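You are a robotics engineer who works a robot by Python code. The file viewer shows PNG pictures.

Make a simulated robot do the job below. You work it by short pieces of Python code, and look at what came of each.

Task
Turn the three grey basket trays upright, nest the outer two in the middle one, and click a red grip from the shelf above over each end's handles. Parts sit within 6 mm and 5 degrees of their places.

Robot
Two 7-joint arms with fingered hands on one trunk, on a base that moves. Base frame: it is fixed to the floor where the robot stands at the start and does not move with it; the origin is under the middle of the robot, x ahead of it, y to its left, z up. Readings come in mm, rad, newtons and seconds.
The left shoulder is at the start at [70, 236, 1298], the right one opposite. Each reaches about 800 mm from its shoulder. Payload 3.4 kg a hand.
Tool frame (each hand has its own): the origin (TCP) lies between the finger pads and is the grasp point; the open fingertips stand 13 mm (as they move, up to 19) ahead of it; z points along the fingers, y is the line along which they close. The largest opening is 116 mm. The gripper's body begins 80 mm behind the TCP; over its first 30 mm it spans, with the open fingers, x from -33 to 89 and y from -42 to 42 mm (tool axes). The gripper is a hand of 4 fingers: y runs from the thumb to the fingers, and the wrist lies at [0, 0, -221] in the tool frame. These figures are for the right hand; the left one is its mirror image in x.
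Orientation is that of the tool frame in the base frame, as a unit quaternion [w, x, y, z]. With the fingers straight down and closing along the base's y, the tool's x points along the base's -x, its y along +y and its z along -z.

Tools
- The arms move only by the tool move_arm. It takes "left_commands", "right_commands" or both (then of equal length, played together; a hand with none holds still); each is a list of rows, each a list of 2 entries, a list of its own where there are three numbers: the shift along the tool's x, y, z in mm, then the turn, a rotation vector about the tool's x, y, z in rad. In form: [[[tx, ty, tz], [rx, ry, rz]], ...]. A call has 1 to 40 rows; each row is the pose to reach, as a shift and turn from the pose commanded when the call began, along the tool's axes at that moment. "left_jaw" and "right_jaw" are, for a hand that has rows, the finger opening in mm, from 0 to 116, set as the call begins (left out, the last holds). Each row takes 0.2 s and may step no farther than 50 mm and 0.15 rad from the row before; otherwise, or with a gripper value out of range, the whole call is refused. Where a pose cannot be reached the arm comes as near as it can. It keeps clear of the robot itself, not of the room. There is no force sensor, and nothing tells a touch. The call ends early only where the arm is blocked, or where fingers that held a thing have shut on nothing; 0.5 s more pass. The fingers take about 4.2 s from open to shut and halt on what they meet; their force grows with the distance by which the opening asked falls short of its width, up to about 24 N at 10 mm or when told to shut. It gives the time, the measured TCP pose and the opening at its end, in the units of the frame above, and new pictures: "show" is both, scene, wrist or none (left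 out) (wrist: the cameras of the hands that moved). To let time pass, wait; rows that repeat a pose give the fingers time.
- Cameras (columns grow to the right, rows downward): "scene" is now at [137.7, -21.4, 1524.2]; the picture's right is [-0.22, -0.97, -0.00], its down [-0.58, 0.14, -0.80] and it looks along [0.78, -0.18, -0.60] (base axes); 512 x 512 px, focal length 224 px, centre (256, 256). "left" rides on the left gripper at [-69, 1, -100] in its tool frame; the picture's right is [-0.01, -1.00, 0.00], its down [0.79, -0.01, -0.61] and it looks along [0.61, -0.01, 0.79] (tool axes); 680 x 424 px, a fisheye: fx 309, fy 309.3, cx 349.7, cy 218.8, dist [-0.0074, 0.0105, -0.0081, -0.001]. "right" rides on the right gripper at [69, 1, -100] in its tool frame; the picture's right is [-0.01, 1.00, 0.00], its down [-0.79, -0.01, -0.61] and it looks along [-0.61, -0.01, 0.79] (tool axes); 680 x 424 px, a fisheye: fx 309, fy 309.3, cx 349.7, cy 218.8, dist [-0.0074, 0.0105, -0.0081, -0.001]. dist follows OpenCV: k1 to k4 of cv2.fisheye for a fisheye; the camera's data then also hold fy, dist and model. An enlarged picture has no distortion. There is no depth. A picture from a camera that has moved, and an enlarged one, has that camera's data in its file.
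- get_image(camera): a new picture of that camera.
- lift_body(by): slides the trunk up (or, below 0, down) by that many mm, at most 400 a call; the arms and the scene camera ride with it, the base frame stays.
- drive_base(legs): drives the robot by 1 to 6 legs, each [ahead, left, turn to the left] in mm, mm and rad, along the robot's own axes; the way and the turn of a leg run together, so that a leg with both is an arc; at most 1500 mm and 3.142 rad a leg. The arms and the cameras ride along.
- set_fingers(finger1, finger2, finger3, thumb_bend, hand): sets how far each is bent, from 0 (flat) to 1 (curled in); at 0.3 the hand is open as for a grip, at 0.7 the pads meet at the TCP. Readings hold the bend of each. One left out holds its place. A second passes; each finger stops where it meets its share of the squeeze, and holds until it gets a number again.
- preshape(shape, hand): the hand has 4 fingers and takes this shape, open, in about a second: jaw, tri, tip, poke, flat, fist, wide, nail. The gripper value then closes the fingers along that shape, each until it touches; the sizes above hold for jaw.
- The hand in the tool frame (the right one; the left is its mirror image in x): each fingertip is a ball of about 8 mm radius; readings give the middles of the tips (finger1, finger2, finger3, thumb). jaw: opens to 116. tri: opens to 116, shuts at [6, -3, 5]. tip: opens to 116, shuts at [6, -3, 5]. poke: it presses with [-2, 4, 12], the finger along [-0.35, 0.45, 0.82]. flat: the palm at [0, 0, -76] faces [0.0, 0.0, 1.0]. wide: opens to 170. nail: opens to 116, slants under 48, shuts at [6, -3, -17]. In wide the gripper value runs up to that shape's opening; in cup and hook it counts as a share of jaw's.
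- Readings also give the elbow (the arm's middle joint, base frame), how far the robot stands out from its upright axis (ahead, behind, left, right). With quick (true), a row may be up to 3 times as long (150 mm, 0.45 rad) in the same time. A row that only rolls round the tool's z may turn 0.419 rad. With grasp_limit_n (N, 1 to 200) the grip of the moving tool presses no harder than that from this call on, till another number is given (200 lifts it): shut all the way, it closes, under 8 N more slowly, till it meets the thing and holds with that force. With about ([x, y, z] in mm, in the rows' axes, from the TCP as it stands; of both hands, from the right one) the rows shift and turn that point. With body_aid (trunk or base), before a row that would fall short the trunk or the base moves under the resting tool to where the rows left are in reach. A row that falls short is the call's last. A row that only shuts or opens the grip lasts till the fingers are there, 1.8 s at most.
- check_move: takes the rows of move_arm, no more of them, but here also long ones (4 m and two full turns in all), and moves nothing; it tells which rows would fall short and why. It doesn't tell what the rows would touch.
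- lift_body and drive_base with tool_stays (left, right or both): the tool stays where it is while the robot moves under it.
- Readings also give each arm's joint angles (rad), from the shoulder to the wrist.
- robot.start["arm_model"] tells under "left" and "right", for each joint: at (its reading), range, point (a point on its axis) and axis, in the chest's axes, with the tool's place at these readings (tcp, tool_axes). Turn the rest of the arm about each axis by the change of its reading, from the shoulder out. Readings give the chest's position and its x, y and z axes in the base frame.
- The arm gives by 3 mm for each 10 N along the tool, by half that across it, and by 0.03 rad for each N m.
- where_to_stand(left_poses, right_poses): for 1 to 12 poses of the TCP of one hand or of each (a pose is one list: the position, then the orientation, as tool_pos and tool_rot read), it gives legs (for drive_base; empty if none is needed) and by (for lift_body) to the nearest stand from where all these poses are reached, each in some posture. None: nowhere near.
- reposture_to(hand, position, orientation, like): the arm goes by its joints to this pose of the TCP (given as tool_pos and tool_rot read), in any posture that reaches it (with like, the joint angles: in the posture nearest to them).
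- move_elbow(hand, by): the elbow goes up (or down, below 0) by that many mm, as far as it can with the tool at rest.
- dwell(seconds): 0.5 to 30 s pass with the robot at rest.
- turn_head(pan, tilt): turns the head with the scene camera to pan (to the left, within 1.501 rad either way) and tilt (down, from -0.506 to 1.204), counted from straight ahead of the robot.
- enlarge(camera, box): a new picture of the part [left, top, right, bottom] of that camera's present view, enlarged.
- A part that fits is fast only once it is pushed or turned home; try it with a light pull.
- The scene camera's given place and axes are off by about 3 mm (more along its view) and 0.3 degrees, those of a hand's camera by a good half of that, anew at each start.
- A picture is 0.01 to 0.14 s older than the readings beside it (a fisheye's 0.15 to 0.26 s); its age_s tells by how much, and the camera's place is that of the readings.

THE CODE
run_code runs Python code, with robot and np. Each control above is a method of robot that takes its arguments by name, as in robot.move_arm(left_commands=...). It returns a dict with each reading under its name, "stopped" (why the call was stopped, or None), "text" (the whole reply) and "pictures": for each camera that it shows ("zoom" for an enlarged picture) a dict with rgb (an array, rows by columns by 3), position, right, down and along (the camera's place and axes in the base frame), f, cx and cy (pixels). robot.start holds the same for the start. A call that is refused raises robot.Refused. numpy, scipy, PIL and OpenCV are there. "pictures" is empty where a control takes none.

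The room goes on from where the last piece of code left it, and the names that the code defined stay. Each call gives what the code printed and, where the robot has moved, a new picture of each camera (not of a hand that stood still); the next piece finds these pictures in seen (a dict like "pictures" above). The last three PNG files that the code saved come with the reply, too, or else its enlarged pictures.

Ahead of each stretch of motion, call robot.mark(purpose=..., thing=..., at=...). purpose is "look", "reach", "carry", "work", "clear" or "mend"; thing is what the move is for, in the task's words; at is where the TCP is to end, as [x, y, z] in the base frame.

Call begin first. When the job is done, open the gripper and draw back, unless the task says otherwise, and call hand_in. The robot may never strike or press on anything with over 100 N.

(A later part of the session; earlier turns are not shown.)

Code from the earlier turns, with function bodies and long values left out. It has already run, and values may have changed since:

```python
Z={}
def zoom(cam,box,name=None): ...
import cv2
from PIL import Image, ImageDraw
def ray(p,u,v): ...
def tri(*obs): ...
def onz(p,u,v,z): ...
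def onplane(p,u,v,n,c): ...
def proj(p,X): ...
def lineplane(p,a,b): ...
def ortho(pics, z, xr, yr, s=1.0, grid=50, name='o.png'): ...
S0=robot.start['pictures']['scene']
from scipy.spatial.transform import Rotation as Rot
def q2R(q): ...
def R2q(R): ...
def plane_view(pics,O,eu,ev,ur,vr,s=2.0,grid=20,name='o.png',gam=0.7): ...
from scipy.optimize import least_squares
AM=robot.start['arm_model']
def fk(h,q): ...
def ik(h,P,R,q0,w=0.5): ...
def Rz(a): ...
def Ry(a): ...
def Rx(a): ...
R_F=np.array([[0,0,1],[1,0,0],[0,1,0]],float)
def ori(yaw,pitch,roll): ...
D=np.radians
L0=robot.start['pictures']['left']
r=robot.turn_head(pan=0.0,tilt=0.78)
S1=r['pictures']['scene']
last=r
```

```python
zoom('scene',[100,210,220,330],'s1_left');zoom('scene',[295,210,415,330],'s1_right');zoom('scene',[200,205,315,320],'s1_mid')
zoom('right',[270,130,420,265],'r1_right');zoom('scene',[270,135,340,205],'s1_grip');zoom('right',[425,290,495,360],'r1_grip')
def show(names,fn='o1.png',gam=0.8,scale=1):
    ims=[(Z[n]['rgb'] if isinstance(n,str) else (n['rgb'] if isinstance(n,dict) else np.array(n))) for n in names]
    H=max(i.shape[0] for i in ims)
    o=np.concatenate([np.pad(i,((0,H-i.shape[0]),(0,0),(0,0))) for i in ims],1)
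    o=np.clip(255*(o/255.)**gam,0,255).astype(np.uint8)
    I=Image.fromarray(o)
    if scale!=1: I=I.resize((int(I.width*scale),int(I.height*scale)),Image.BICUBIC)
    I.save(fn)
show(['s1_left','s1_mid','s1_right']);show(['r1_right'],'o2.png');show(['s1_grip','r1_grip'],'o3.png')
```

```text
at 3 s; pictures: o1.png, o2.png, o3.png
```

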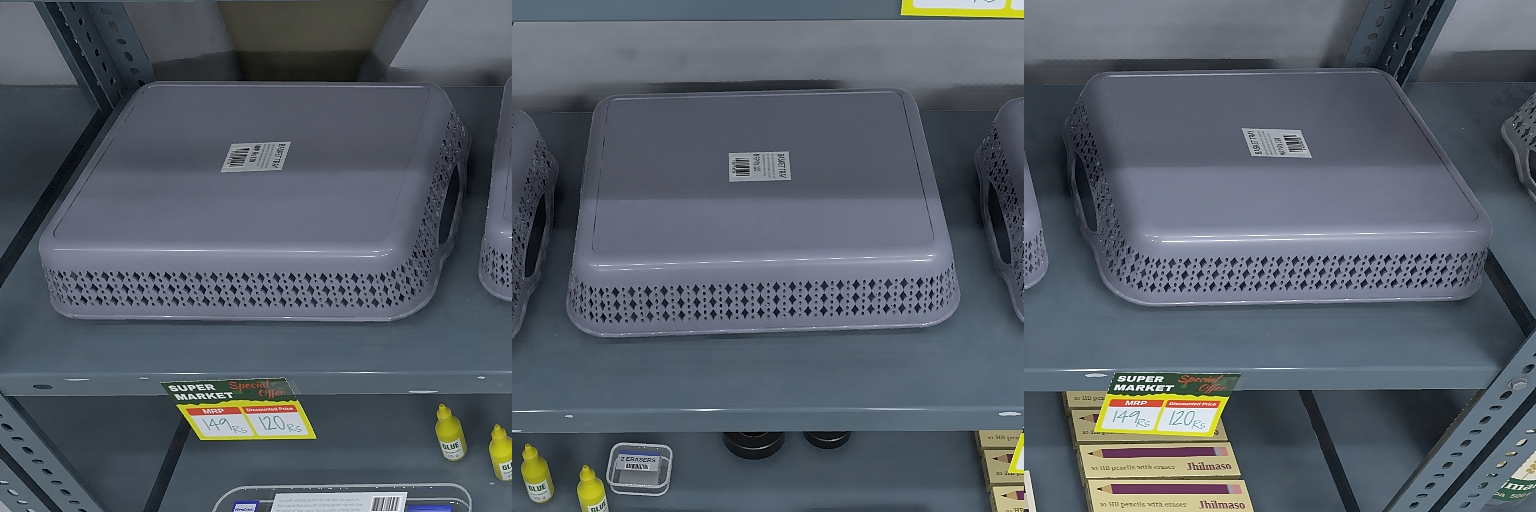

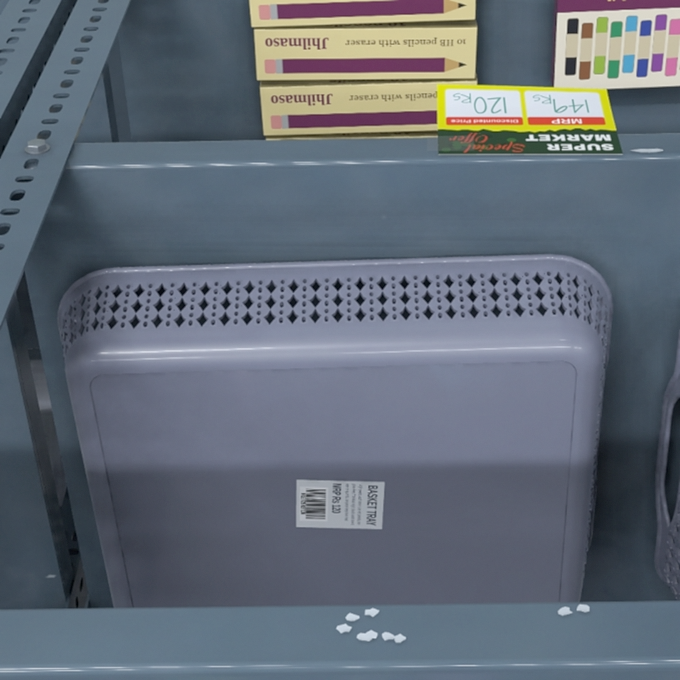

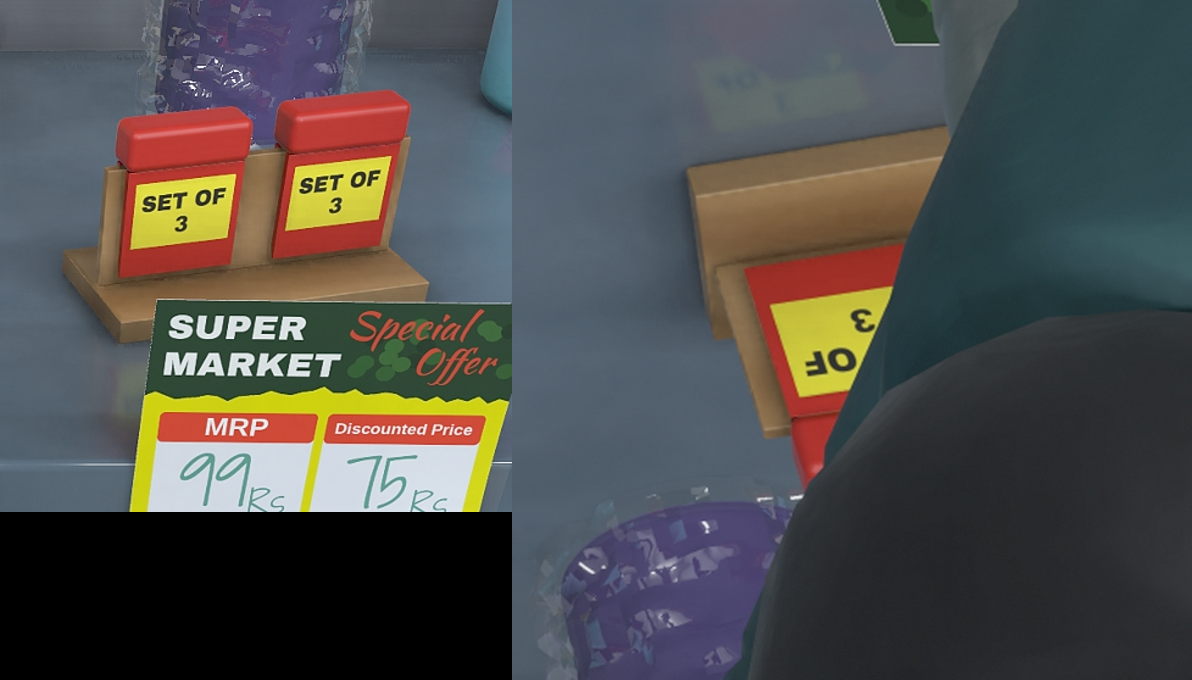

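```python
np.set_printoptions(precision=1,suppress=True,linewidth=160)
def multi(name,*obs):
    obs=[(Z[n],u,v) for n,u,v in obs]
    print(name,tri(*obs))
    if len(obs)>2:
        import itertools
        for i,j in itertools.combinations(range(len(obs)),2): print('    ',i,j,tri(obs[i],obs[j]))
multi('label L',('s_left',203,237),('s1_left',256,157))
multi('label M',('s_mid',259,207),('s1_mid',247.5,166.5),('r_mid',340,455))
multi('label R',('s_right',245,233),('s1_right',252.5,143),('r_right',346,483),('r1_right',340,504))
multi('tag tl',('s_right',163,479),('s1_right',89,374),('r_right',614,152),('r1_right',622,154))
multi('tag tr',('s_right',279,464),('s1_right',217,374),('r_right',439,141),('r1_right',439,154))
multi('tagL tl',('s_left',151,436),('s1_left',162,382))
multi('tagL bl',('s_left',172,483),('s1_left',200,439))
multi('tagL br',('s_left',272,466),('s1_left',316,438))
n,c=lineplane(Z['s1_left'],(3,268),(102,115))
print('left gap',onplane(Z['s_left'],3,305,n,c),onplane(Z['s_left'],35,212,n,c))
ortho([S1,Z['s1_left'],Z['s1_right'],Z['s1_mid']],885,(450,1000),(-950,350),1.1,name='o1.png')
ortho([S0,Z['h3'],Z['s_left'],Z['s_right'],Z['s_mid']],885,(450,1000),(-950,350),1.1,name='o2.png')
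ortho([S1,Z['s1_left'],Z['s1_right'],Z['s1_mid']],956,(450,1000),(-950,350),1.1,name='o3.png')
```

```text
label L (array([722.4,  69. , 946.2]), [0.2, 0.2])
label M (array([ 708.4, -285.7,  959. ]), [1.0, 3.2, 2.2])
     0 1 (array([ 719.2, -289.6,  948.8]), [0.1, 0.1])
     0 2 (array([ 706.7, -283.7,  961.1]), [0.1, 0.1])
     1 2 (array([ 700.8, -286.4,  966.9]), [2.4, 2.4])
label R (array([ 678.9, -652.8,  956.4]), [0.6, 2.1, 1.5, 0.2])
     0 1 (array([ 685.7, -659.8,  949.9]), [0.3, 0.3])
     0 2 (array([ 677.7, -650.4,  958. ]), [0.1, 0.1])
     0 3 (array([ 679.5, -652.9,  955.7]), [0.2, 0.2])
     1 2 (array([ 674.8, -650.3,  961.1]), [1.7, 1.7])
     1 3 (array([ 675.3, -652.6,  960.1]), [0.2, 0.2])
     2 3 (array([ 681.7, -653.1,  952.6]), [0.1, 0.1])
tag tl (array([ 507.2, -480.4,  873.1]), [1.9, 0.9, 1.0, 0.8])
     0 1 (array([ 511.1, -483.3,  868.3]), [0.9, 0.9])
     0 2 (array([ 506.5, -478.8,  875.8]), [1.2, 1.2])
     0 3 (array([ 508. , -480.4,  872.7]), [1.3, 1.3])
     1 2 (array([ 504.8, -479.4,  876.6]), [0.5, 0.5])
     1 3 (array([ 506. , -480.8,  874. ]), [0.1, 0.1])
     2 3 (array([ 507.5, -480.2,  870.3]), [0.2, 0.2])
tag tr (array([ 500.4, -581.9,  871.3]), [1.4, 1.9, 2.3, 1.2])
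     0 1 (array([ 505.6, -587.7,  864.4]), [0.0, 0.0])
     0 2 (array([ 498.5, -577.7,  876.1]), [0.6, 0.6])
     0 3 (array([ 501.2, -582.5,  870.1]), [1.2, 1.2])
     1 2 (array([ 495.4, -577.7,  880.9]), [1.5, 1.5])
     1 3 (array([ 498.5, -582.6,  874.2]), [0.5, 0.5])
     2 3 (array([ 502.8, -582.3,  863.2]), [0.3, 0.3])
tagL tl (array([559.2, 136.1, 848.8]), [0.8, 0.8])
tagL bl (array([552.2, 130.7, 769.1]), [0.3, 0.3])
tagL br (array([544.1,  27.5, 773.3]), [0.1, 0.1])
left gap [753.3 305.7 859.9] [907.3 297.2 858.1]
at 3 s; pictures: o1.png, o2.png, o3.png
```

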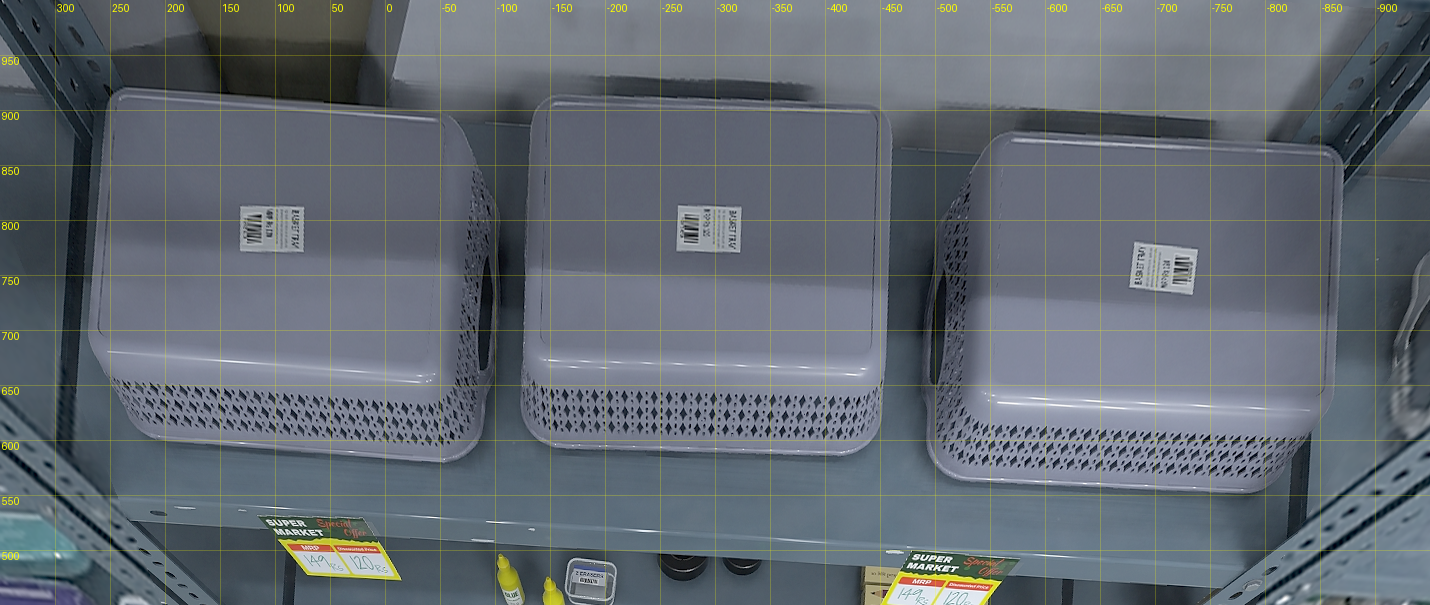

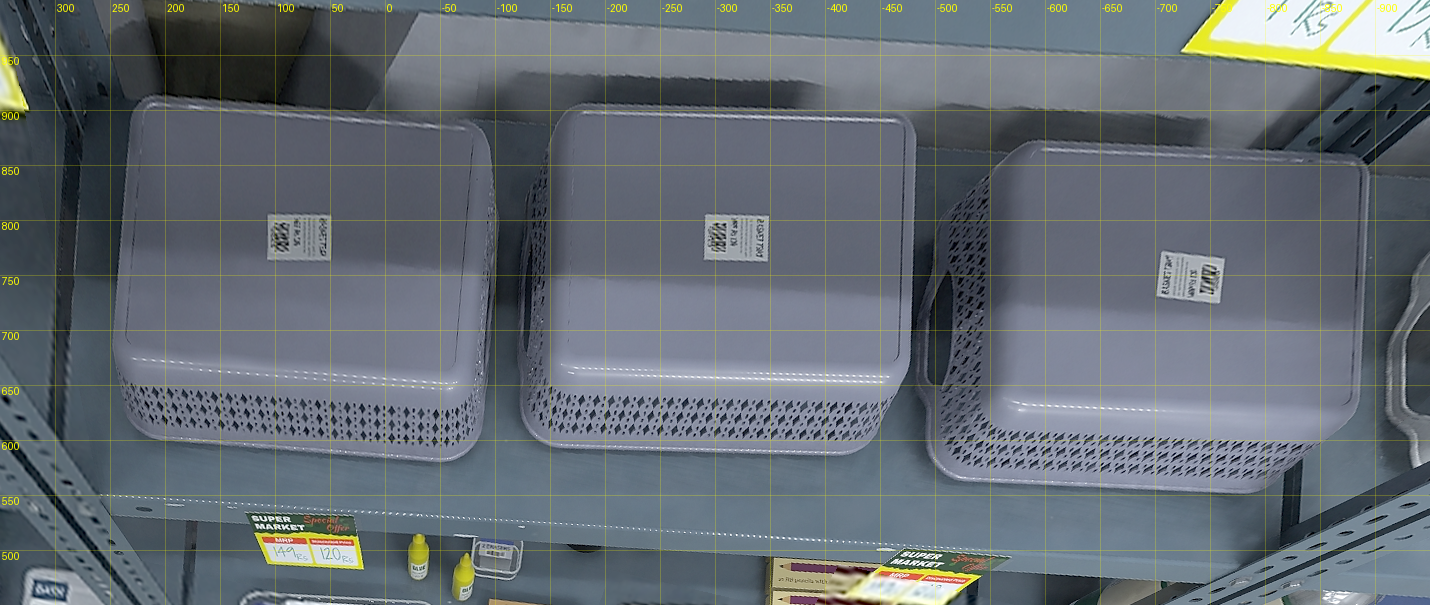

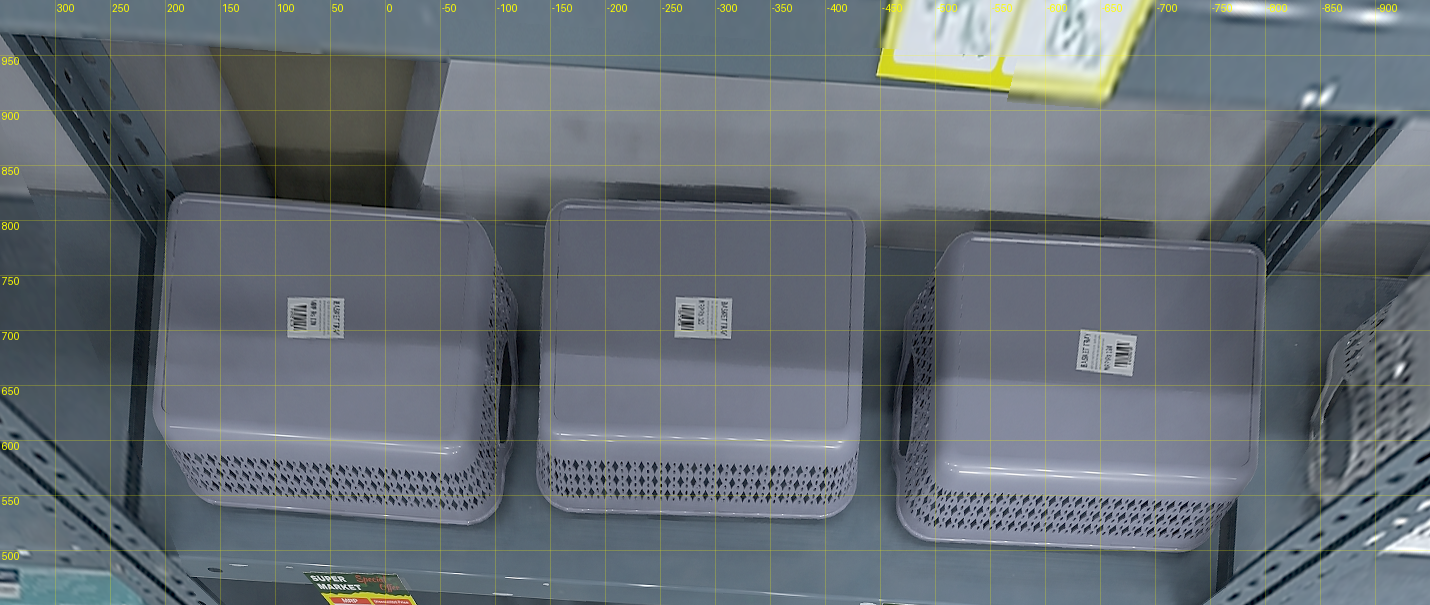

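```python
from scipy.spatial.transform import Slerp
YAW=-0.062
E0=np.array([518.,-272.,0]);EU=np.array([np.cos(YAW),np.sin(YAW),0]);EV=np.array([-np.sin(YAW),np.cos(YAW),0]);EZ=np.array([0,0,1.])
def W(u,v,z): return E0+u*EU+v*EV+z*EZ
def SH(P): P=np.array(P,float)-E0;return np.stack([P@EU,P@EV,P@EZ],-1)
def O(yaw,pitch,roll): return ori(YAW+D(yaw),D(pitch),D(roll))
def pose(h,r=None):
    r=r or last;return np.array(r[h+'_tool_pos'],float),q2R(r[h+'_tool_rot'])
CMD={h:pose(h) for h in ['left','right']}
def rel(h,poses):
    P0,R0=CMD[h];out=[];prev=np.zeros(3)
    for P,R in poses:
        rv=Rot.from_matrix(R0.T@R).as_rotvec();n=np.linalg.norm(rv)
        if n>1e-6:
            alt=rv-2*np.pi*rv/n
            if np.linalg.norm(alt-prev)<np.linalg.norm(rv-prev): rv=alt
        prev=rv
        out.append([[float(x) for x in R0.T@(P-P0)],[float(x) for x in rv]])
    return out
for h in CMD: print(h,SH(CMD[h][0]))
for n,X in dict(L=(712,64,0),M=(714,-288,0),R=(680,-654,0)).items(): print(n,SH(X))
seq=[(W(-200,-200,1230),O(0,60,-45)),(W(-80,0,1040),O(0,45,0)),(W(119,0,935),O(0,45,0)),(W(-9,0,935),O(0,45,0)),(W(-28,0,916),O(0,0,0)),(W(-250,-150,980),O(0,0,0)),(W(-250,-150,1000),O(0,0,-90)),(W(-250,-150,1000),O(0,0,-180)),(W(-28,0,916),O(0,0,-180))]
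c=robot.check_move(right_commands=rel('right',seq));print(c['text'])
seqL=[(W(-200,200,1230),O(0,60,-45)),(W(-80,348,1040),O(0,45,0)),(W(119,348,935),O(0,45,0)),(W(-9,348,935),O(0,45,0)),(W(-28,348,916),O(0,0,0)),(W(-250,300,980),O(0,0,0)),(W(-250,250,1000),O(0,0,90)),(W(-250,200,1000),O(0,0,180)),(W(-28,0,1016),O(0,20,180))]
c=robot.check_move(left_commands=rel('left',seqL));print(c['text'])
```

```text
left [-163.5   10.6 1452.4]
right [-256.3 -353.7 1459.8]
L [172.8 347.4   0. ]
M [196.6  -3.8   0. ]
R [ 185.4 -371.2    0. ]
right hand would fall short: row 1, 2, 3, 4, 5, 6, 7, 8, 9 (row 1: joint 2, 7 at its end (1 is at the shoulder); short by 37.0 mm and 0.122 rad; another posture of the arm reaches the last pose; with body_aid the robot looks for a place from which the rows are in reach)
right fingertips at the last pose, as now bent (base frame): [[493.0, -287.0, 851.0], [496.0, -249.0, 851.0], [496.0, -249.0, 983.0], [493.0, -287.0, 983.0]]
left hand would fall short: row 1, 2, 5, 6, 7, 8, 9 (row 1: joint 4 at its end (1 is at the shoulder); short by 4.0 mm and 0.017 rad; another posture of the arm reaches the last pose; with body_aid the robot looks for a place from which the rows are in reach)
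left fingertips at the last pose, as now bent (base frame): [[472.0, -247.0, 952.0], [470.0, -285.0, 952.0], [515.0, -288.0, 1076.0], [517.0, -250.0, 1076.0]]
at 3 s; pictures: scene
```

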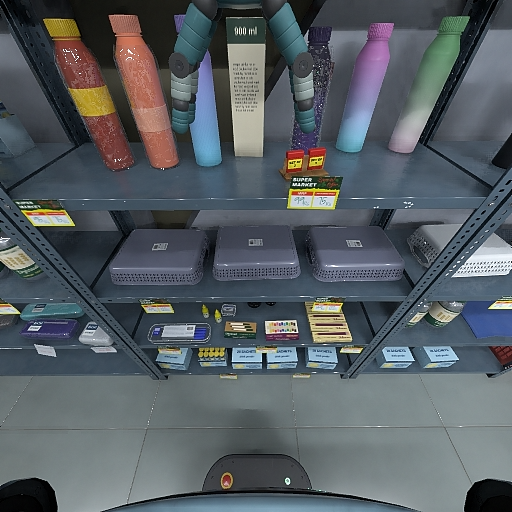

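```python
np.set_printoptions(precision=2,suppress=True,linewidth=170)
def chest(r=None):
    r=r or last;return np.array(r['chest position'],float),np.array(r['chest axes'],float).T
def ikw(h,P,R,q0,w=0.5,ch=None):
    c,C=ch or chest();return ik(h,C.T@(P-c),C.T@R,q0,w)
def fkw(h,q,ch=None):
    c,C=ch or chest();p,R,pts=fk(h,q);return c+C@p,C@R,c+pts@C.T
def jpath(h,q1,n=11,verbose=True):
    q0=np.array(last[h+'_joint angles']);Pa=fkw(h,q0)[0];Pb=fkw(h,q1)[0]
    for t in np.linspace(0,1,n):
        p,R,pts=fkw(h,q0+(q1-q0)*t)
        d=np.linalg.norm(np.cross(p-Pa,(Pb-Pa)/np.linalg.norm(Pb-Pa)))
        print('  ',round(t,1),SH(p).round(),'wr',SH(pts[5]).round(),'el',SH(pts[3]).round(),'dev',round(d))
P,R=W(-150,-120,1080),O(0,40,0)
for q0 in ([0,0.7,0.8,1.7,-1.2,-0.9,1.2],[0,0.7,-0.8,1.7,-1.2,-0.9,1.2],[0,0.7,0.8,1.7,2,0.9,-2]):
    q,e=ikw('right',P,R,q0);print(q,e);jpath('right',q)
P,R=W(-150,340,1080),O(0,40,0)
for q0 in ([0,0.7,0.5,1.7,0.5,-0.9,-0.5],[0,0.7,-0.5,1.7,0.5,0.9,-0.5],[0,0.7,-0.5,1.7,-2.5,0.9,2]):
    q,e=ikw('left',P,R,q0);print(q,e);jpath('left',q)
```

```text
[-0.04  0.18 -0.6   2.51 -0.36 -1.63  0.49] 1.2026865732016325
   0.0 [-258. -351. 1461.] wr [-259. -351. 1683.] el [-522. -381. 1532.] dev 0
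   0.1 [-183. -358. 1395.] wr [-226. -422. 1602.] el [-510. -434. 1490.] dev 73
   0.2 [-119. -346. 1338.] wr [-201. -463. 1506.] el [-498. -474. 1437.] dev 125
   0.3 [ -67. -324. 1292.] wr [-186. -472. 1406.] el [-488. -501. 1375.] dev 161
   0.4 [ -29. -300. 1256.] wr [-181. -451. 1312.] el [-480. -511. 1308.] dev 186
   0.5 [  -6. -279. 1224.] wr [-188. -405. 1234.] el [-476. -505. 1241.] dev 198
   0.6 [   2. -259. 1190.] wr [-204. -342. 1180.] el [-474. -482. 1176.] dev 196
   0.7 [  -9. -237. 1154.] wr [-227. -272. 1154.] el [-476. -445. 1120.] dev 177
   0.8 [ -38. -206. 1119.] wr [-256. -206. 1156.] el [-481. -395. 1074.] dev 138
   0.9 [ -85. -166. 1091.] wr [-287. -153. 1181.] el [-488. -336. 1041.] dev 78
   1.0 [-149. -119. 1080.] wr [-319. -119. 1222.] el [-495. -270. 1025.] dev 0
[ 0.1   0.37 -0.68  2.51 -0.24 -1.7   0.7 ] 1.202953354891102
   0.0 [-258. -351. 1461.] wr [-259. -351. 1683.] el [-522. -381. 1532.] dev 0
   0.1 [-184. -356. 1401.] wr [-231. -419. 1608.] el [-513. -430. 1494.] dev 70
   0.2 [-120. -345. 1351.] wr [-208. -459. 1519.] el [-503. -469. 1446.] dev 123
   0.3 [ -66. -327. 1312.] wr [-192. -470. 1425.] el [-493. -496. 1390.] dev 163
   0.4 [ -26. -309. 1280.] wr [-184. -453. 1336.] el [-484. -510. 1329.] dev 192
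   0.5 [  -0. -292. 1248.] wr [-187. -411. 1260.] el [-475. -509. 1267.] dev 209
   0.6 [   9. -274. 1211.] wr [-198. -352. 1205.] el [-468. -494. 1207.] dev 209
   0.7 [  -1. -249. 1169.] wr [-219. -284. 1174.] el [-462. -466. 1151.] dev 190
   0.8 [ -30. -214. 1127.] wr [-248. -217. 1170.] el [-459. -426. 1103.] dev 148
   0.9 [ -81. -168. 1095.] wr [-281. -159. 1187.] el [-457. -376. 1065.] dev 83
   1.0 [-149. -119. 1080.] wr [-319. -119. 1222.] el [-458. -320. 1040.] dev 0
[-0.02  0.21 -0.61  2.51  2.8   1.64 -2.63] 1.1194707823987649
   0.0 [-258. -351. 1461.] wr [-259. -351. 1683.] el [-522. -381. 1532.] dev 0
   0.1 [-269. -313. 1414.] wr [-227. -421. 1603.] el [-510. -433. 1491.] dev 26
   0.2 [-286. -282. 1411.] wr [-202. -462. 1508.] el [-499. -474. 1438.] dev 57
   0.3 [-296. -281. 1436.] wr [-187. -472. 1409.] el [-488. -500. 1377.] dev 69
   0.4 [-288. -320. 1458.] wr [-182. -451. 1315.] el [-481. -511. 1311.] dev 42
   0.5 [-258. -382. 1446.] wr [-187. -406. 1238.] el [-475. -505. 1244.] dev 35
   0.6 [-213. -437. 1384.] wr [-203. -344. 1184.] el [-473. -484. 1181.] dev 120
   0.7 [-165. -447. 1281.] wr [-226. -274. 1157.] el [-474. -448. 1124.] dev 188
   0.8 [-130. -391. 1168.] wr [-255. -208. 1158.] el [-478. -400. 1078.] dev 199
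   0.9 [-123. -271. 1089.] wr [-286. -154. 1182.] el [-483. -342. 1044.] dev 133
   1.0 [-149. -119. 1080.] wr [-319. -119. 1222.] el [-490. -278. 1026.] dev 0
[-0.37  0.38  0.46  2.51  0.58 -1.35  0.06] 8.565784278349877
   0.0 [-166.   13. 1453.] wr [-166.   13. 1674.] el [-350.  205. 1523.] dev 0
   0.1 [-186.  -97. 1381.] wr [-125.  -18. 1578.] el [-294.  213. 1475.] dev 132
   0.2 [-235. -177. 1386.] wr [-116.  -32. 1504.] el [-254.  224. 1412.] dev 197
   0.3 [-249. -202. 1451.] wr [-118.  -24. 1453.] el [-233.  236. 1342.] dev 180
   0.4 [-201. -169. 1519.] wr [-119.    8. 1415.] el [-231.  250. 1267.] dev 97
   0.5 [-110.  -90. 1539.] wr [-118.   61. 1378.] el [-251.  265. 1194.] dev 65
   0.6 [ -19.   13. 1491.] wr [-124.  127. 1333.] el [-291.  282. 1130.] dev 151
   0.7 [  33.  121. 1390.] wr [-147.  199. 1286.] el [-348.  299. 1080.] dev 197
   0.8 [  25.  216. 1268.] wr [-190.  265. 1245.] el [-418.  316. 1049.] dev 181
   0.9 [ -39.  292. 1156.] wr [-249.  316. 1221.] el [-495.  333. 1041.] dev 110
   1.0 [-144.  344. 1077.] wr [-312.  346. 1221.] el [-569.  349. 1056.] dev 0
[-0.5   0.62  0.48  2.51  0.64 -1.21  0.27] 8.565924650747547
   0.0 [-166.   13. 1453.] wr [-166.   13. 1674.] el [-350.  205. 1523.] dev 0
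   0.1 [-182.  -88. 1382.] wr [-117.   -7. 1577.] el [-292.  220. 1472.] dev 124
   0.2 [-220. -159. 1387.] wr [ -99.  -11. 1499.] el [-251.  237. 1406.] dev 180
   0.3 [-221. -176. 1444.] wr [ -95.    6. 1440.] el [-232.  255. 1331.] dev 156
   0.4 [-166. -137. 1497.] wr [ -94.   44. 1392.] el [-236.  275. 1253.] dev 84
   0.5 [ -78.  -55. 1501.] wr [ -98.  100. 1344.] el [-263.  297. 1181.] dev 94
   0.6 [   0.   48. 1444.] wr [-114.  166. 1295.] el [-311.  319. 1121.] dev 166
   0.7 [  35.  151. 1345.] wr [-148.  232. 1251.] el [-375.  341. 1079.] dev 196
   0.8 [  17.  239. 1236.] wr [-198.  289. 1221.] el [-448.  363. 1061.] dev 171
   0.9 [ -48.  303. 1142.] wr [-257.  329. 1211.] el [-520.  384. 1068.] dev 100
   1.0 [-144.  344. 1077.] wr [-312.  346. 1221.] el [-585.  404. 1097.] dev 0
[-0.14 -0.05  0.52  2.51 -2.73  1.57  2.81] 8.598407340805311
   0.0 [-166.   13. 1453.] wr [-166.   13. 1674.] el [-350.  205. 1523.] dev 0
   0.1 [-167.  -24. 1361.] wr [-141.  -38. 1580.] el [-300.  201. 1479.] dev 88
   0.2 [-188.  -60. 1296.] wr [-149.  -68. 1514.] el [-262.  200. 1423.] dev 161
   0.3 [-213.  -94. 1262.] wr [-166.  -71. 1478.] el [-238.  201. 1360.] dev 213
   0.4 [-226. -120. 1258.] wr [-175.  -46. 1460.] el [-231.  203. 1293.] dev 237
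   0.5 [-213. -127. 1271.] wr [-169.    6. 1443.] el [-240.  207. 1225.] dev 231
   0.6 [-171. -102. 1281.] wr [-158.   77. 1410.] el [-267.  212. 1160.] dev 201
   0.7 [-114.  -38. 1265.] wr [-158.  157. 1359.] el [-311.  218. 1102.] dev 170
   0.8 [ -70.   66. 1213.] wr [-184.  235. 1299.] el [-370.  224. 1058.] dev 147
   0.9 [ -74.  201. 1139.] wr [-239.  301. 1248.] el [-440.  230. 1030.] dev 101
   1.0 [-144.  344. 1077.] wr [-312.  346. 1221.] el [-517.  236. 1023.] dev 0
at 3 s; pictures: none, as the robot has not moved
```

```python
def jstats(h,q1):
    q0=np.array(last[h+'_joint angles']);Pa=fkw(h,q0)[0];Pb=fkw(h,q1)[0]
    ps=np.array([fkw(h,q0+(q1-q0)*t)[0] for t in np.linspace(0,1,21)])
    d=np.linalg.norm(np.cross(ps-Pa,(Pb-Pa)/np.linalg.norm(Pb-Pa)),axis=1)
    s=SH(ps);return round(d.max()),round(s[:,0].max()),round(s[:,0].min()),round(np.linalg.norm(np.diff(ps,axis=0),axis=1).sum())
for h,vs,seeds in [('right',(-150,-250),([-0.6,0.3,-0.3,2,-0.8,-0.5,0.8],[-0.6,0.7,-0.5,2,-1.2,-0.9,1.5])),('left',(250,340),([-0.6,0.3,0.3,2,0.3,-0.5,-0.3],[-0.6,0.7,0.5,2,1.2,-0.9,-0.5],[-0.6,0.3,0.3,2,-2.5,0.5,2.5]))]:
  for v in vs:
    for (u,z,pt) in [(-230,930,15),(-200,950,25),(-250,900,35)]:
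      for q0 in seeds:
        q,e=ikw(h,W(u,v,z),O(0,pt,0),q0);print(h,u,v,z,pt,q,round(e,1),jstats(h,q))
```

```text
right -230 -150 930 15 [-0.73  0.45 -0.57  2.14 -1.56 -0.7   1.66] 0.0 (229, -102, -258, 839)
right -230 -150 930 15 [-0.59  0.6  -0.72  2.14 -1.45 -0.87  1.68] 0.0 (240, -89, -258, 846)
right -200 -150 950 25 [-0.77  0.18 -0.4   2.3  -0.9  -0.56  0.85] 0.0 (148, -115, -258, 676)
right -200 -150 950 25 [-0.5   0.6  -0.67  2.3  -0.95 -0.92  1.25] 0.0 (186, -81, -258, 725)
right -250 -150 900 35 [-0.87  0.21 -0.41  2.28 -0.85 -0.61  0.84] 0.0 (167, -117, -258, 731)
right -250 -150 900 35 [-0.59  0.62 -0.7   2.28 -0.89 -0.95  1.25] 0.0 (205, -87, -258, 782)
right -230 -250 930 15 [-0.98 -0.05  0.06  2.19 -0.72  0.13  0.72] 0.0 (97, -149, -258, 619)
right -230 -250 930 15 [-0.76  0.92 -0.49  2.19 -1.42 -0.85  1.98] 0.0 (197, -81, -258, 753)
right -200 -250 950 25 [-0.87  0.42 -0.09  2.36 -0.61 -0.45  0.92] 0.0 (109, -110, -258, 615)
right -200 -250 950 25 [-0.72  0.96 -0.36  2.36 -0.87 -0.8   1.55] 0.0 (142, -84, -258, 648)
right -250 -250 900 35 [-0.98  0.46 -0.11  2.33 -0.57 -0.49  0.91] 0.0 (139, -114, -258, 678)
right -250 -250 900 35 [-0.8   0.99 -0.41  2.33 -0.81 -0.82  1.55] 0.0 (168, -91, -258, 711)
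left -230 250 930 15 [-0.99  0.07  0.02  2.19  0.33  0.11 -0.26] 0.0 (257, -86, -292, 1089)
left -230 250 930 15 [-0.99  0.16 -0.01  2.19  0.88  0.16 -0.76] 0.0 (233, -71, -282, 1069)
left -230 250 930 15 [-0.99  0.12  0.    2.19 -2.48 -0.13  2.58] 0.0 (354, -94, -230, 1033)
left -200 250 950 25 [-0.89 -0.05  0.07  2.36  0.25 -0.34 -0.25] 0.0 (285, -52, -313, 1230)
left -200 250 950 25 [-0.87 -0.23  0.13  2.36  0.55 -0.41 -0.67] 0.0 (296, -35, -336, 1339)
left -200 250 950 25 [-0.88 -0.19  0.12  2.36 -2.65  0.39  2.56] 0.0 (356, -90, -264, 1138)
left -250 250 900 35 [-1.   -0.06  0.08  2.33  0.24 -0.38 -0.25] 0.0 (287, -55, -307, 1270)
left -250 250 900 35 [-0.98 -0.24  0.14  2.33  0.51 -0.45 -0.64] 0.0 (298, -35, -330, 1384)
left -250 250 900 35 [-0.98 -0.21  0.13  2.33 -2.68  0.43  2.57] 0.0 (356, -110, -269, 1161)
left -230 340 930 15 [-1.02  0.34  0.21  2.12  0.44  0.18 -0.05] 0.0 (217, -62, -249, 1047)
left -230 340 930 15 [-1.05  0.46  0.16  2.12  0.93  0.25 -0.47] 0.0 (193, -51, -243, 1024)
left -230 340 930 15 [-1.04  0.4   0.18  2.12 -2.4  -0.21  2.83] 0.0 (342, -53, -230, 1041)
left -200 340 950 25 [-0.92  0.26  0.31  2.28  0.55 -0.28 -0.16] 0.0 (226, -19, -262, 1171)
left -200 340 950 25 [-0.85  0.06  0.37  2.28  0.86 -0.41 -0.61] 0.0 (238, 5, -287, 1306)
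left -200 340 950 25 [-0.87  0.11  0.35  2.28 -2.33  0.38  2.62] 0.0 (312, -64, -208, 1050)
left -250 340 900 35 [-1.02  0.25  0.3   2.26  0.56 -0.33 -0.18] 0.0 (231, -19, -257, 1218)
left -250 340 900 35 [-0.95  0.04  0.37  2.26  0.81 -0.46 -0.59] 0.0 (244, 6, -282, 1356)
left -250 340 900 35 [-0.97  0.08  0.35  2.26 -2.36  0.43  2.61] 0.0 (316, -85, -250, 1081)
at 3 s; pictures: none, as the robot has not moved
```

```python
rng=np.random.default_rng(0);res=[]
for i in range(160):
    u=rng.uniform(-280,-170);v=rng.uniform(150,450);z=rng.uniform(900,1050);pt=rng.uniform(0,40);roll=rng.choice([0,0,-30,30,-60,60]);yaw=rng.uniform(-20,20)
    q0=[-0.6,rng.uniform(0.3,1.3),rng.uniform(0,0.8),2,rng.uniform(0,1.5),rng.uniform(-1,0.5),rng.uniform(-2,0)]
    q,e=ikw('left',W(u,v,z),O(yaw,pt,roll),q0)
    if e<0.5: res.append((jstats('left',q),np.round([u,v,z,yaw,pt,roll]),q))
res.sort(key=lambda a:a[0][0]+a[0][1]+0.2*a[0][3])
for a in res[:14]: print(a)
print(fk('left',[0,0.5,0,1.57,0,0,0])[2][3],fk('right',[0,0.5,0,1.57,0,0,0])[2][3])
for h in ['left','right']:
  for j in (4,5,6):
    q=np.array([0,0,0,1.571,0,0,0]);R0=fk(h,q)[1];q[j]=0.1;print(h,j+1,Rot.from_matrix(fk(h,q)[1]@R0.T).as_rotvec()*10)
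```

```text
((114, -127, -244, 724), array([-244.,  224., 1016.,  -12.,   12.,  -30.]), array([-1.15,  1.23, -0.16,  2.48,  1.69,  0.87, -0.56]))
((131, -117, -255, 730), array([-255.,  259.,  963.,  -15.,   22.,   60.]), array([-0.92,  1.61, -0.47,  2.38,  1.83,  1.02, -1.93]))
((130, -97, -214, 713), array([-190.,  275., 1024.,  -17.,    0.,    0.]), array([-1.06,  1.08,  0.04,  2.22,  1.22,  0.67, -0.53]))
((165, -129, -263, 766), array([-263.,  187.,  956.,  -19.,   10.,  -60.]), array([-1.03,  0.72, -0.24,  2.23,  0.97,  0.47,  0.34]))
((211, -149, -292, 846), array([-256.,  191., 1019.,   -6.,    6.,   30.]), array([-1.15,  0.4 , -0.19,  2.42,  1.  ,  0.41, -1.47]))
((135, -60, -190, 810), array([-190.,  419.,  934.,  -13.,    1.,  -60.]), array([-0.84,  1.07, -0.11,  1.63,  0.87,  0.88,  1.1 ]))
((213, -143, -275, 860), array([-275.,  230.,  910.,  -13.,    2.,    0.]), array([-0.99,  0.28, -0.04,  1.9 ,  0.07,  0.65,  0.06]))
((207, -132, -286, 849), array([-236.,  211., 1041.,   -7.,    4.,    0.]), array([-1.13,  0.46, -0.1 ,  2.46,  1.09,  0.37, -0.93]))
((184, -112, -312, 873), array([-196.,  194., 1031.,   16.,   20.,  -60.]), array([-0.61,  0.41, -0.57,  2.5 ,  2.07,  1.1 , -0.97]))
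((168, -81, -247, 805), array([-181.,  225., 1049.,  -15.,    2.,  -60.]), array([-0.93,  0.76, -0.01,  2.37,  1.33,  0.36,  0.19]))
((166, -84, -223, 832), array([-223.,  278.,  906.,  -13.,    8.,  -30.]), array([-0.88,  0.69, -0.13,  1.91,  0.72,  0.53,  0.26]))
((228, -150, -317, 927), array([-253.,  219.,  994.,   17.,    5.,    0.]), array([-1.02,  0.15, -0.35,  2.26,  1.09,  0.7 , -1.18]))
((188, -107, -304, 918), array([-216.,  208.,  979.,   19.,   21.,    0.]), array([-0.73,  0.34, -0.51,  2.36,  1.91,  0.98, -1.83]))
((155, -65, -216, 876), array([-216.,  394.,  921.,   -8.,    3.,   30.]), array([-0.92,  0.75,  0.08,  1.74,  0.62,  0.69, -0.47]))
[  96.65  368.49 -240.21] [  96.76 -365.99 -239.31]
left 5 [-1.  0. -0.]
left 6 [-0. -1.  0.]
left 7 [-1.  0. -0.]
right 5 [ 1. -0.  0.]
right 6 [-0. -1.  0.]
right 7 [ 1. -0.  0.]
at 3 s; pictures: none, as the robot has not moved
```

```python
res=[]
for i in range(160):
    u=rng.uniform(-280,-170);v=rng.uniform(50,400);z=rng.uniform(900,1050);pt=rng.uniform(0,40);roll=rng.choice([0,0,-30,30,-60,60]);yaw=rng.uniform(-40,10)
    q0=[-0.6,rng.uniform(0.2,1.3),rng.uniform(-0.8,0.2),2,rng.uniform(-1.5,0),rng.uniform(-1,-0.3),rng.uniform(0,2)]
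    q,e=ikw('left',W(u,v,z),O(yaw,pt,roll),q0)
    if e<0.5: res.append((jstats('left',q),np.round([u,v,z,yaw,pt,roll]),q))
res.sort(key=lambda a:a[0][0]+a[0][1]+0.2*a[0][3])
for a in res[:10]: print(a)
print()
for a in [a for a in res if a[2][5]<-0.2][:8]: print(a)
```

```text
((161, -110, -198, 698), array([-198.,  273.,  976.,  -39.,    1.,  -60.]), array([-0.82,  0.82,  0.11,  1.87, -0.12,  0.72,  1.75]))
((188, -137, -235, 736), array([-225.,  137.,  949.,  -26.,    3.,  -60.]), array([-0.79,  0.53, -0.3 ,  2.06,  0.35,  0.38,  0.85]))
((209, -145, -228, 686), array([-228.,  128.,  980.,  -30.,   24.,    0.]), array([-0.76,  0.9 , -0.34,  2.46, -0.56, -0.4 ,  0.98]))
((193, -129, -260, 711), array([-260.,  160.,  961.,  -32.,   33.,  -60.]), array([-0.98,  1.07, -0.14,  2.51, -0.41, -0.4 ,  2.01]))
((192, -140, -263, 779), array([-262.,  303.,  982.,  -32.,    6.,  -30.]), array([-1.15,  0.58,  0.38,  2.05, -0.31,  0.7 ,  1.33]))
((168, -96, -228, 697), array([-227.,  170.,  922.,  -40.,   36.,    0.]), array([-0.53,  1.28, -0.46,  2.31, -0.27, -0.29,  1.02]))
((223, -158, -251, 761), array([-229.,  177.,  979.,  -29.,    1.,  -60.]), array([-0.92,  0.4 , -0.  ,  2.14, -0.43,  0.45,  1.67]))
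((175, -96, -204, 697), array([-197.,  136., 1012.,  -38.,   21.,  -30.]), array([-0.72,  0.92, -0.13,  2.44,  0.26, -0.25,  0.82]))
((160, -85, -192, 719), array([-192.,  275.,  970.,  -38.,   21.,  -30.]), array([-1.07,  1.06,  0.3 ,  2.11, -0.21,  0.29,  1.47]))
((231, -161, -263, 755), array([-253.,  213., 1039.,  -36.,    9.,  -30.]), array([-1.15,  0.41,  0.36,  2.42, -0.95,  0.53,  1.88]))

((209, -145, -228, 686), array([-228.,  128.,  980.,  -30.,   24.,    0.]), array([-0.76,  0.9 , -0.34,  2.46, -0.56, -0.4 ,  0.98]))
((193, -129, -260, 711), array([-260.,  160.,  961.,  -32.,   33.,  -60.]), array([-0.98,  1.07, -0.14,  2.51, -0.41, -0.4 ,  2.01]))
((168, -96, -228, 697), array([-227.,  170.,  922.,  -40.,   36.,    0.]), array([-0.53,  1.28, -0.46,  2.31, -0.27, -0.29,  1.02]))
((175, -96, -204, 697), array([-197.,  136., 1012.,  -38.,   21.,  -30.]), array([-0.72,  0.92, -0.13,  2.44,  0.26, -0.25,  0.82]))
((189, -98, -208, 674), array([-208.,  148.,  982.,  -28.,   32.,    0.]), array([-0.49,  1.15, -0.46,  2.5 , -0.3 , -0.64,  1.05]))
((200, -116, -218, 719), array([-218.,   96.,  908.,  -34.,   34.,   60.]), array([-0.33,  0.89, -0.72,  2.25, -0.32, -0.54, -0.22]))
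((204, -117, -240, 734), array([-240.,  100.,  922.,  -34.,   39.,  -30.]), array([-0.43,  0.9 , -0.63,  2.38, -0.16, -0.66,  1.18]))
((206, -108, -206, 695), array([-206.,   57.,  965.,  -35.,   37.,   60.]), array([-0.12,  0.82, -0.8 ,  2.4 , -0.05, -0.85, -0.44]))
at 3 s; pictures: none, as the robot has not moved
```

```python
P,R=W(-225,170,935),O(-38,34,-10)
q,e=ikw('left',P,R,[-0.56,1.2,-0.42,2.31,-0.27,-0.32,1.15]);print(q,e,jstats('left',q));jpath('left',q)
def status(h,r=None):
    r=r or last;P,R=pose(h,r);Pc,Rc=CMD[h]
    print(h,'t',r['time'],'stopped',r['stopped'],'SH',SH(P).round(1),'err',(SH(P)-SH(Pc)).round(1),'roterr',np.degrees(Rot.from_matrix(R@Rc.T).as_rotvec()).round(1),'w',r[h+'_width'])
    print('  q',r[h+'_joint angles'],'elbow',SH(r[h+'_elbow']).round(),'chest',r['chest position'],'bend',r[h+'_bend'])
    print('  tips',r[h+'_fingertips'])
if jstats('left',q)[0]<195 and jstats('left',q)[1]<-85:
    robot.mark(purpose='reach',thing='middle basket tray',at=[float(x) for x in W(119,-4,935)])
    last=robot.reposture_to(hand='left',position=[float(x) for x in P],orientation=R2q(R),like=[float(x) for x in q])
    CMD['left']=(P,R);status('left');print(last['text'][:300])
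```

```text
[-0.65  1.24 -0.34  2.34 -0.29 -0.3   1.19] 0.0006237440209378774 (170, -96, -225, 695)
   0.0 [-166.   13. 1453.] wr [-166.   13. 1674.] el [-350.  205. 1523.] dev 0
   0.1 [-142.  -29. 1361.] wr [ -86.   31. 1566.] el [-288.  237. 1467.] dev 75
   0.2 [-142.  -66. 1296.] wr [ -44.   53. 1455.] el [-249.  271. 1393.] dev 127
   0.3 [-143.  -87. 1256.] wr [ -33.   82. 1349.] el [-238.  304. 1312.] dev 158
   0.4 [-132.  -85. 1225.] wr [ -47.  117. 1254.] el [-257.  338. 1235.] dev 169
   0.5 [-113.  -62. 1189.] wr [ -82.  157. 1173.] el [-300.  370. 1172.] dev 167
   0.6 [ -98.  -19. 1138.] wr [-133.  198. 1110.] el [-359.  401. 1133.] dev 157
   0.7 [-100.   35. 1078.] wr [-194.  235. 1068.] el [-423.  429. 1120.] dev 137
   0.8 [-124.   90. 1019.] wr [-257.  263. 1048.] el [-480.  454. 1133.] dev 104
   0.9 [-167.  137.  969.] wr [-317.  280. 1047.] el [-521.  474. 1164.] dev 57
   1.0 [-225.  170.  935.] wr [-370.  283. 1059.] el [-540.  491. 1203.] dev 0
left t 8.0 stopped None SH [-224.   170.   934.4] err [ 1.   0.  -0.6] roterr [-0.2  0.1  0.2] w 116.1
  q [-0.67, 1.218, -0.311, 2.344, -0.243, -0.297, 1.138] elbow [-546.  489. 1202.] chest [-54.9, -237.6, 1297.4] bend [0.3, 0.3, 0.3, 0.3]
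  tips [[-19.0, 66.0, 5.3], [18.6, 66.3, 5.4], [19.2, -65.3, 5.9], [-19.2, -66.3, 4.7]]
time: 8.0
left_tool_pos: [305.0, -88.4, 934.4]
left_tool_rot: [0.444, 0.769, 0.433, 0.154]
left_width: 116.1
left_shape: jaw
left_bend: [0.3, 0.3, 0.3, 0.3]
left_fingertips: [[-19.0, 66.0, 5.3], [18.6, 66.3, 5.4], [19.2, -65.3, 5.9], [-19.2, -66.3, 4.7]]
left_joint angles: [-0.67, 1.218, -0.311, 2.3
at 8 s; pictures: scene, left
```

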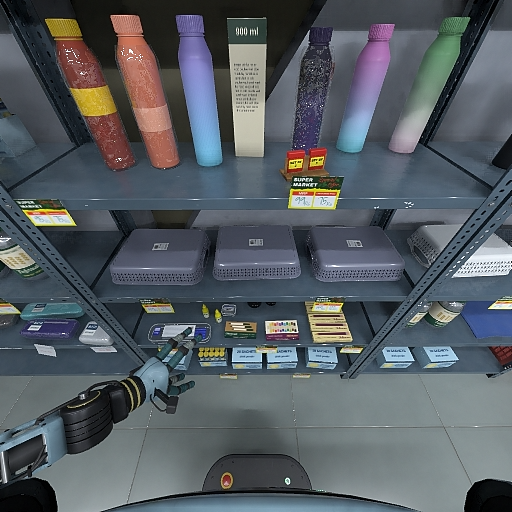

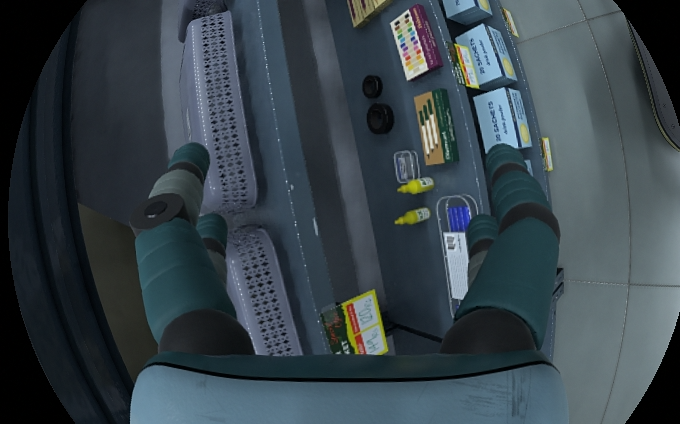

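```python
zoom('left',[170,90,340,260],'l2a');zoom('left',[160,0,320,140],'l2b');zoom('scene',[200,205,315,320],'s2_mid')
show(['l2a','l2b']);show(['s2_mid'],'o2.png',scale=2);print(SH(Z['l2a']['position']))
```

```text
[-325.13  163.07 1002.6 ]
at 8 s; pictures: o1.png, o2.png
```

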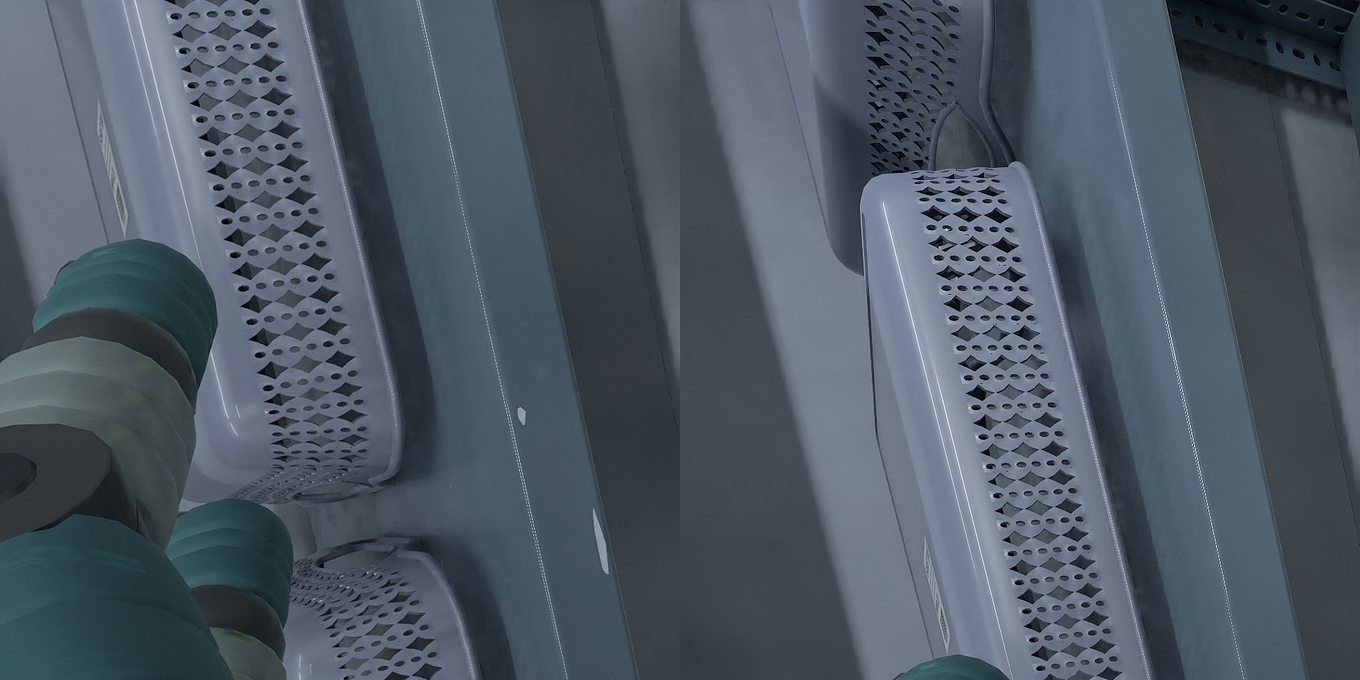

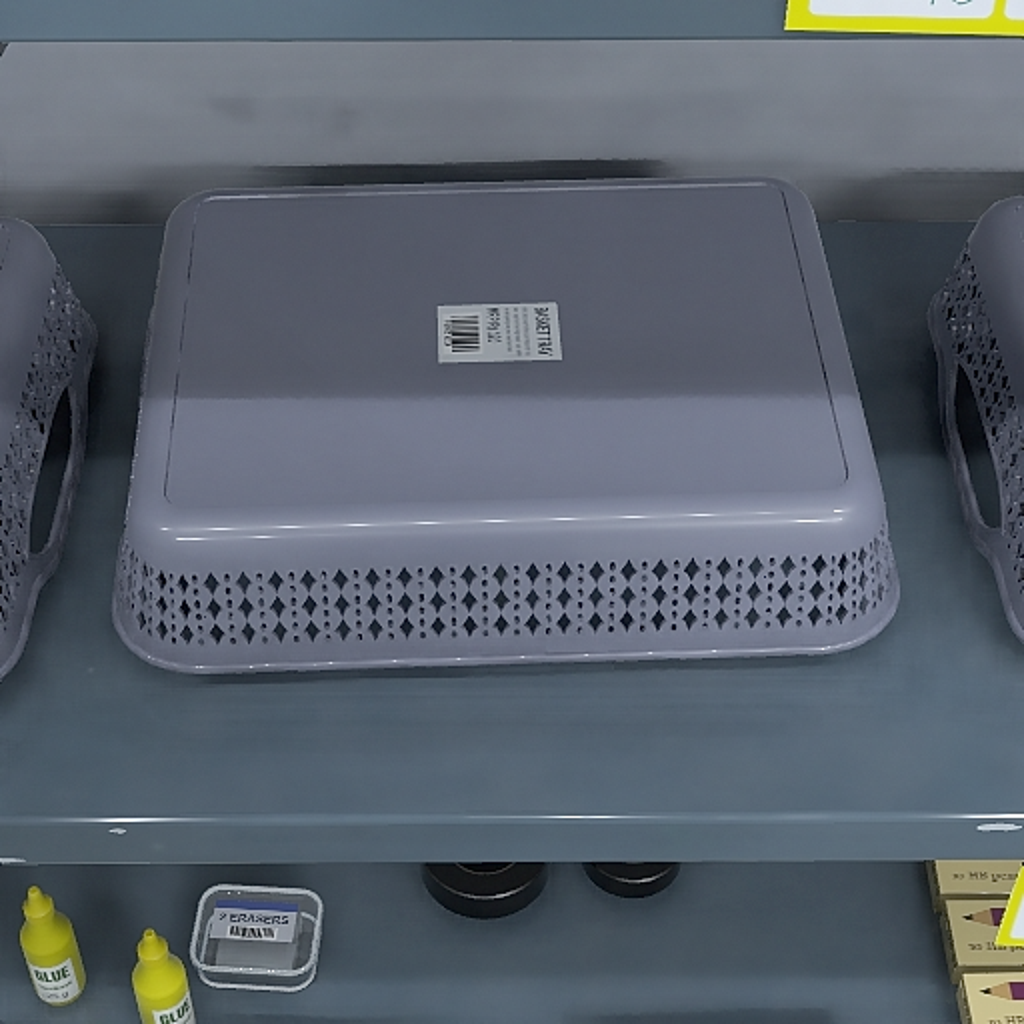

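```python
np.set_printoptions(precision=1,suppress=True,linewidth=170)
def T(name,*obs):
    X,e=tri(*[(Z[n],u,v) for n,u,v in obs]);print(name,SH(X),e);return X
def LP(name,n1,a,b,n2,*pts):
    n,c=lineplane(Z[n1],a,b);out=[SH(onplane(Z[n2],u,v,n,c)) for u,v in pts];print(name,*out);return out
T('label',('s2_mid',250,166.3),('l2a',113,168))
T('label near-left',('s2_mid',219.5,182),('l2a',129,235))
T('label far-right',('s2_mid',278,151),('l2a',97,100))
T('spot',('s2_mid',59,415.7),('l2a',521,416))
LP('shelf edge','s2_mid',(10,410),(500,407.5),'l2a',(420,0),(490,345),(566,675))
LP('shelf edge','s2_mid',(10,410),(500,407.5),'l2b',(428,60),(562,675))
LP('lip bottom','s2_mid',(10,432),(500,430),'l2a',(497,0),(638,675))
LP('rim','s2_mid',(100,337),(410,328),'l2a',(313,0),(398,390))
LP('rim','s2_mid',(100,337),(410,328),'l2b',(365,230),(466,675))
LP('foot near','s2_mid',(95,251.5),(410,243),'l2a',(92,0),(150,240))
LP('foot near','s2_mid',(95,251.5),(410,243),'l2b',(184,250),(279,675))
LP('foot far','s2_mid',(110,97),(380,89.5),'l2a',(47,0),(107,240))
LP('foot far','s2_mid',(110,97),(380,89.5),'l2b',(198,440),(247,650))
zoom('left',[205,185,275,255],'l2c');zoom('left',[170,0,240,50],'l2d');show(['l2c','l2d'],gam=0.6)
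```

```text
label [212.5  -2.4 942. ] [3.8, 3.8]
label near-left [194.2  28.2 942.7] [8.6, 8.6]
label far-right [227.7 -32.5 942.4] [2.4, 2.4]
spot [ 14.6 148.9 854.6] [3.3, 3.3]
shelf edge [ 14.8   6.8 860.6] [ 13.4 125.7 862.4] [ 15.5 248.2 859.4]
shelf edge [  12.8 -138.1  863.7] [ 13.7  96.8 862.1]
lip bottom [ 12.9   6.  832.8] [ 14.2 256.9 831. ]
rim [ 78.7 -19.9 876.9] [ 71.2 132.  880. ]
rim [  77.1 -113.4  882.5] [ 69.2  82.4 884.4]
foot near [106.6 -27.7 948.4] [103.   61.1 949.2]
foot near [ 107.3 -111.4  950.6] [ 96.5  70.6 955.6]
foot far [ 316.8 -119.3  943.4] [310.7  10.2 944. ]
foot far [ 316.8 -127.   943.6] [307.6   7.3 946.5]
at 8 s; pictures: o1.png
```

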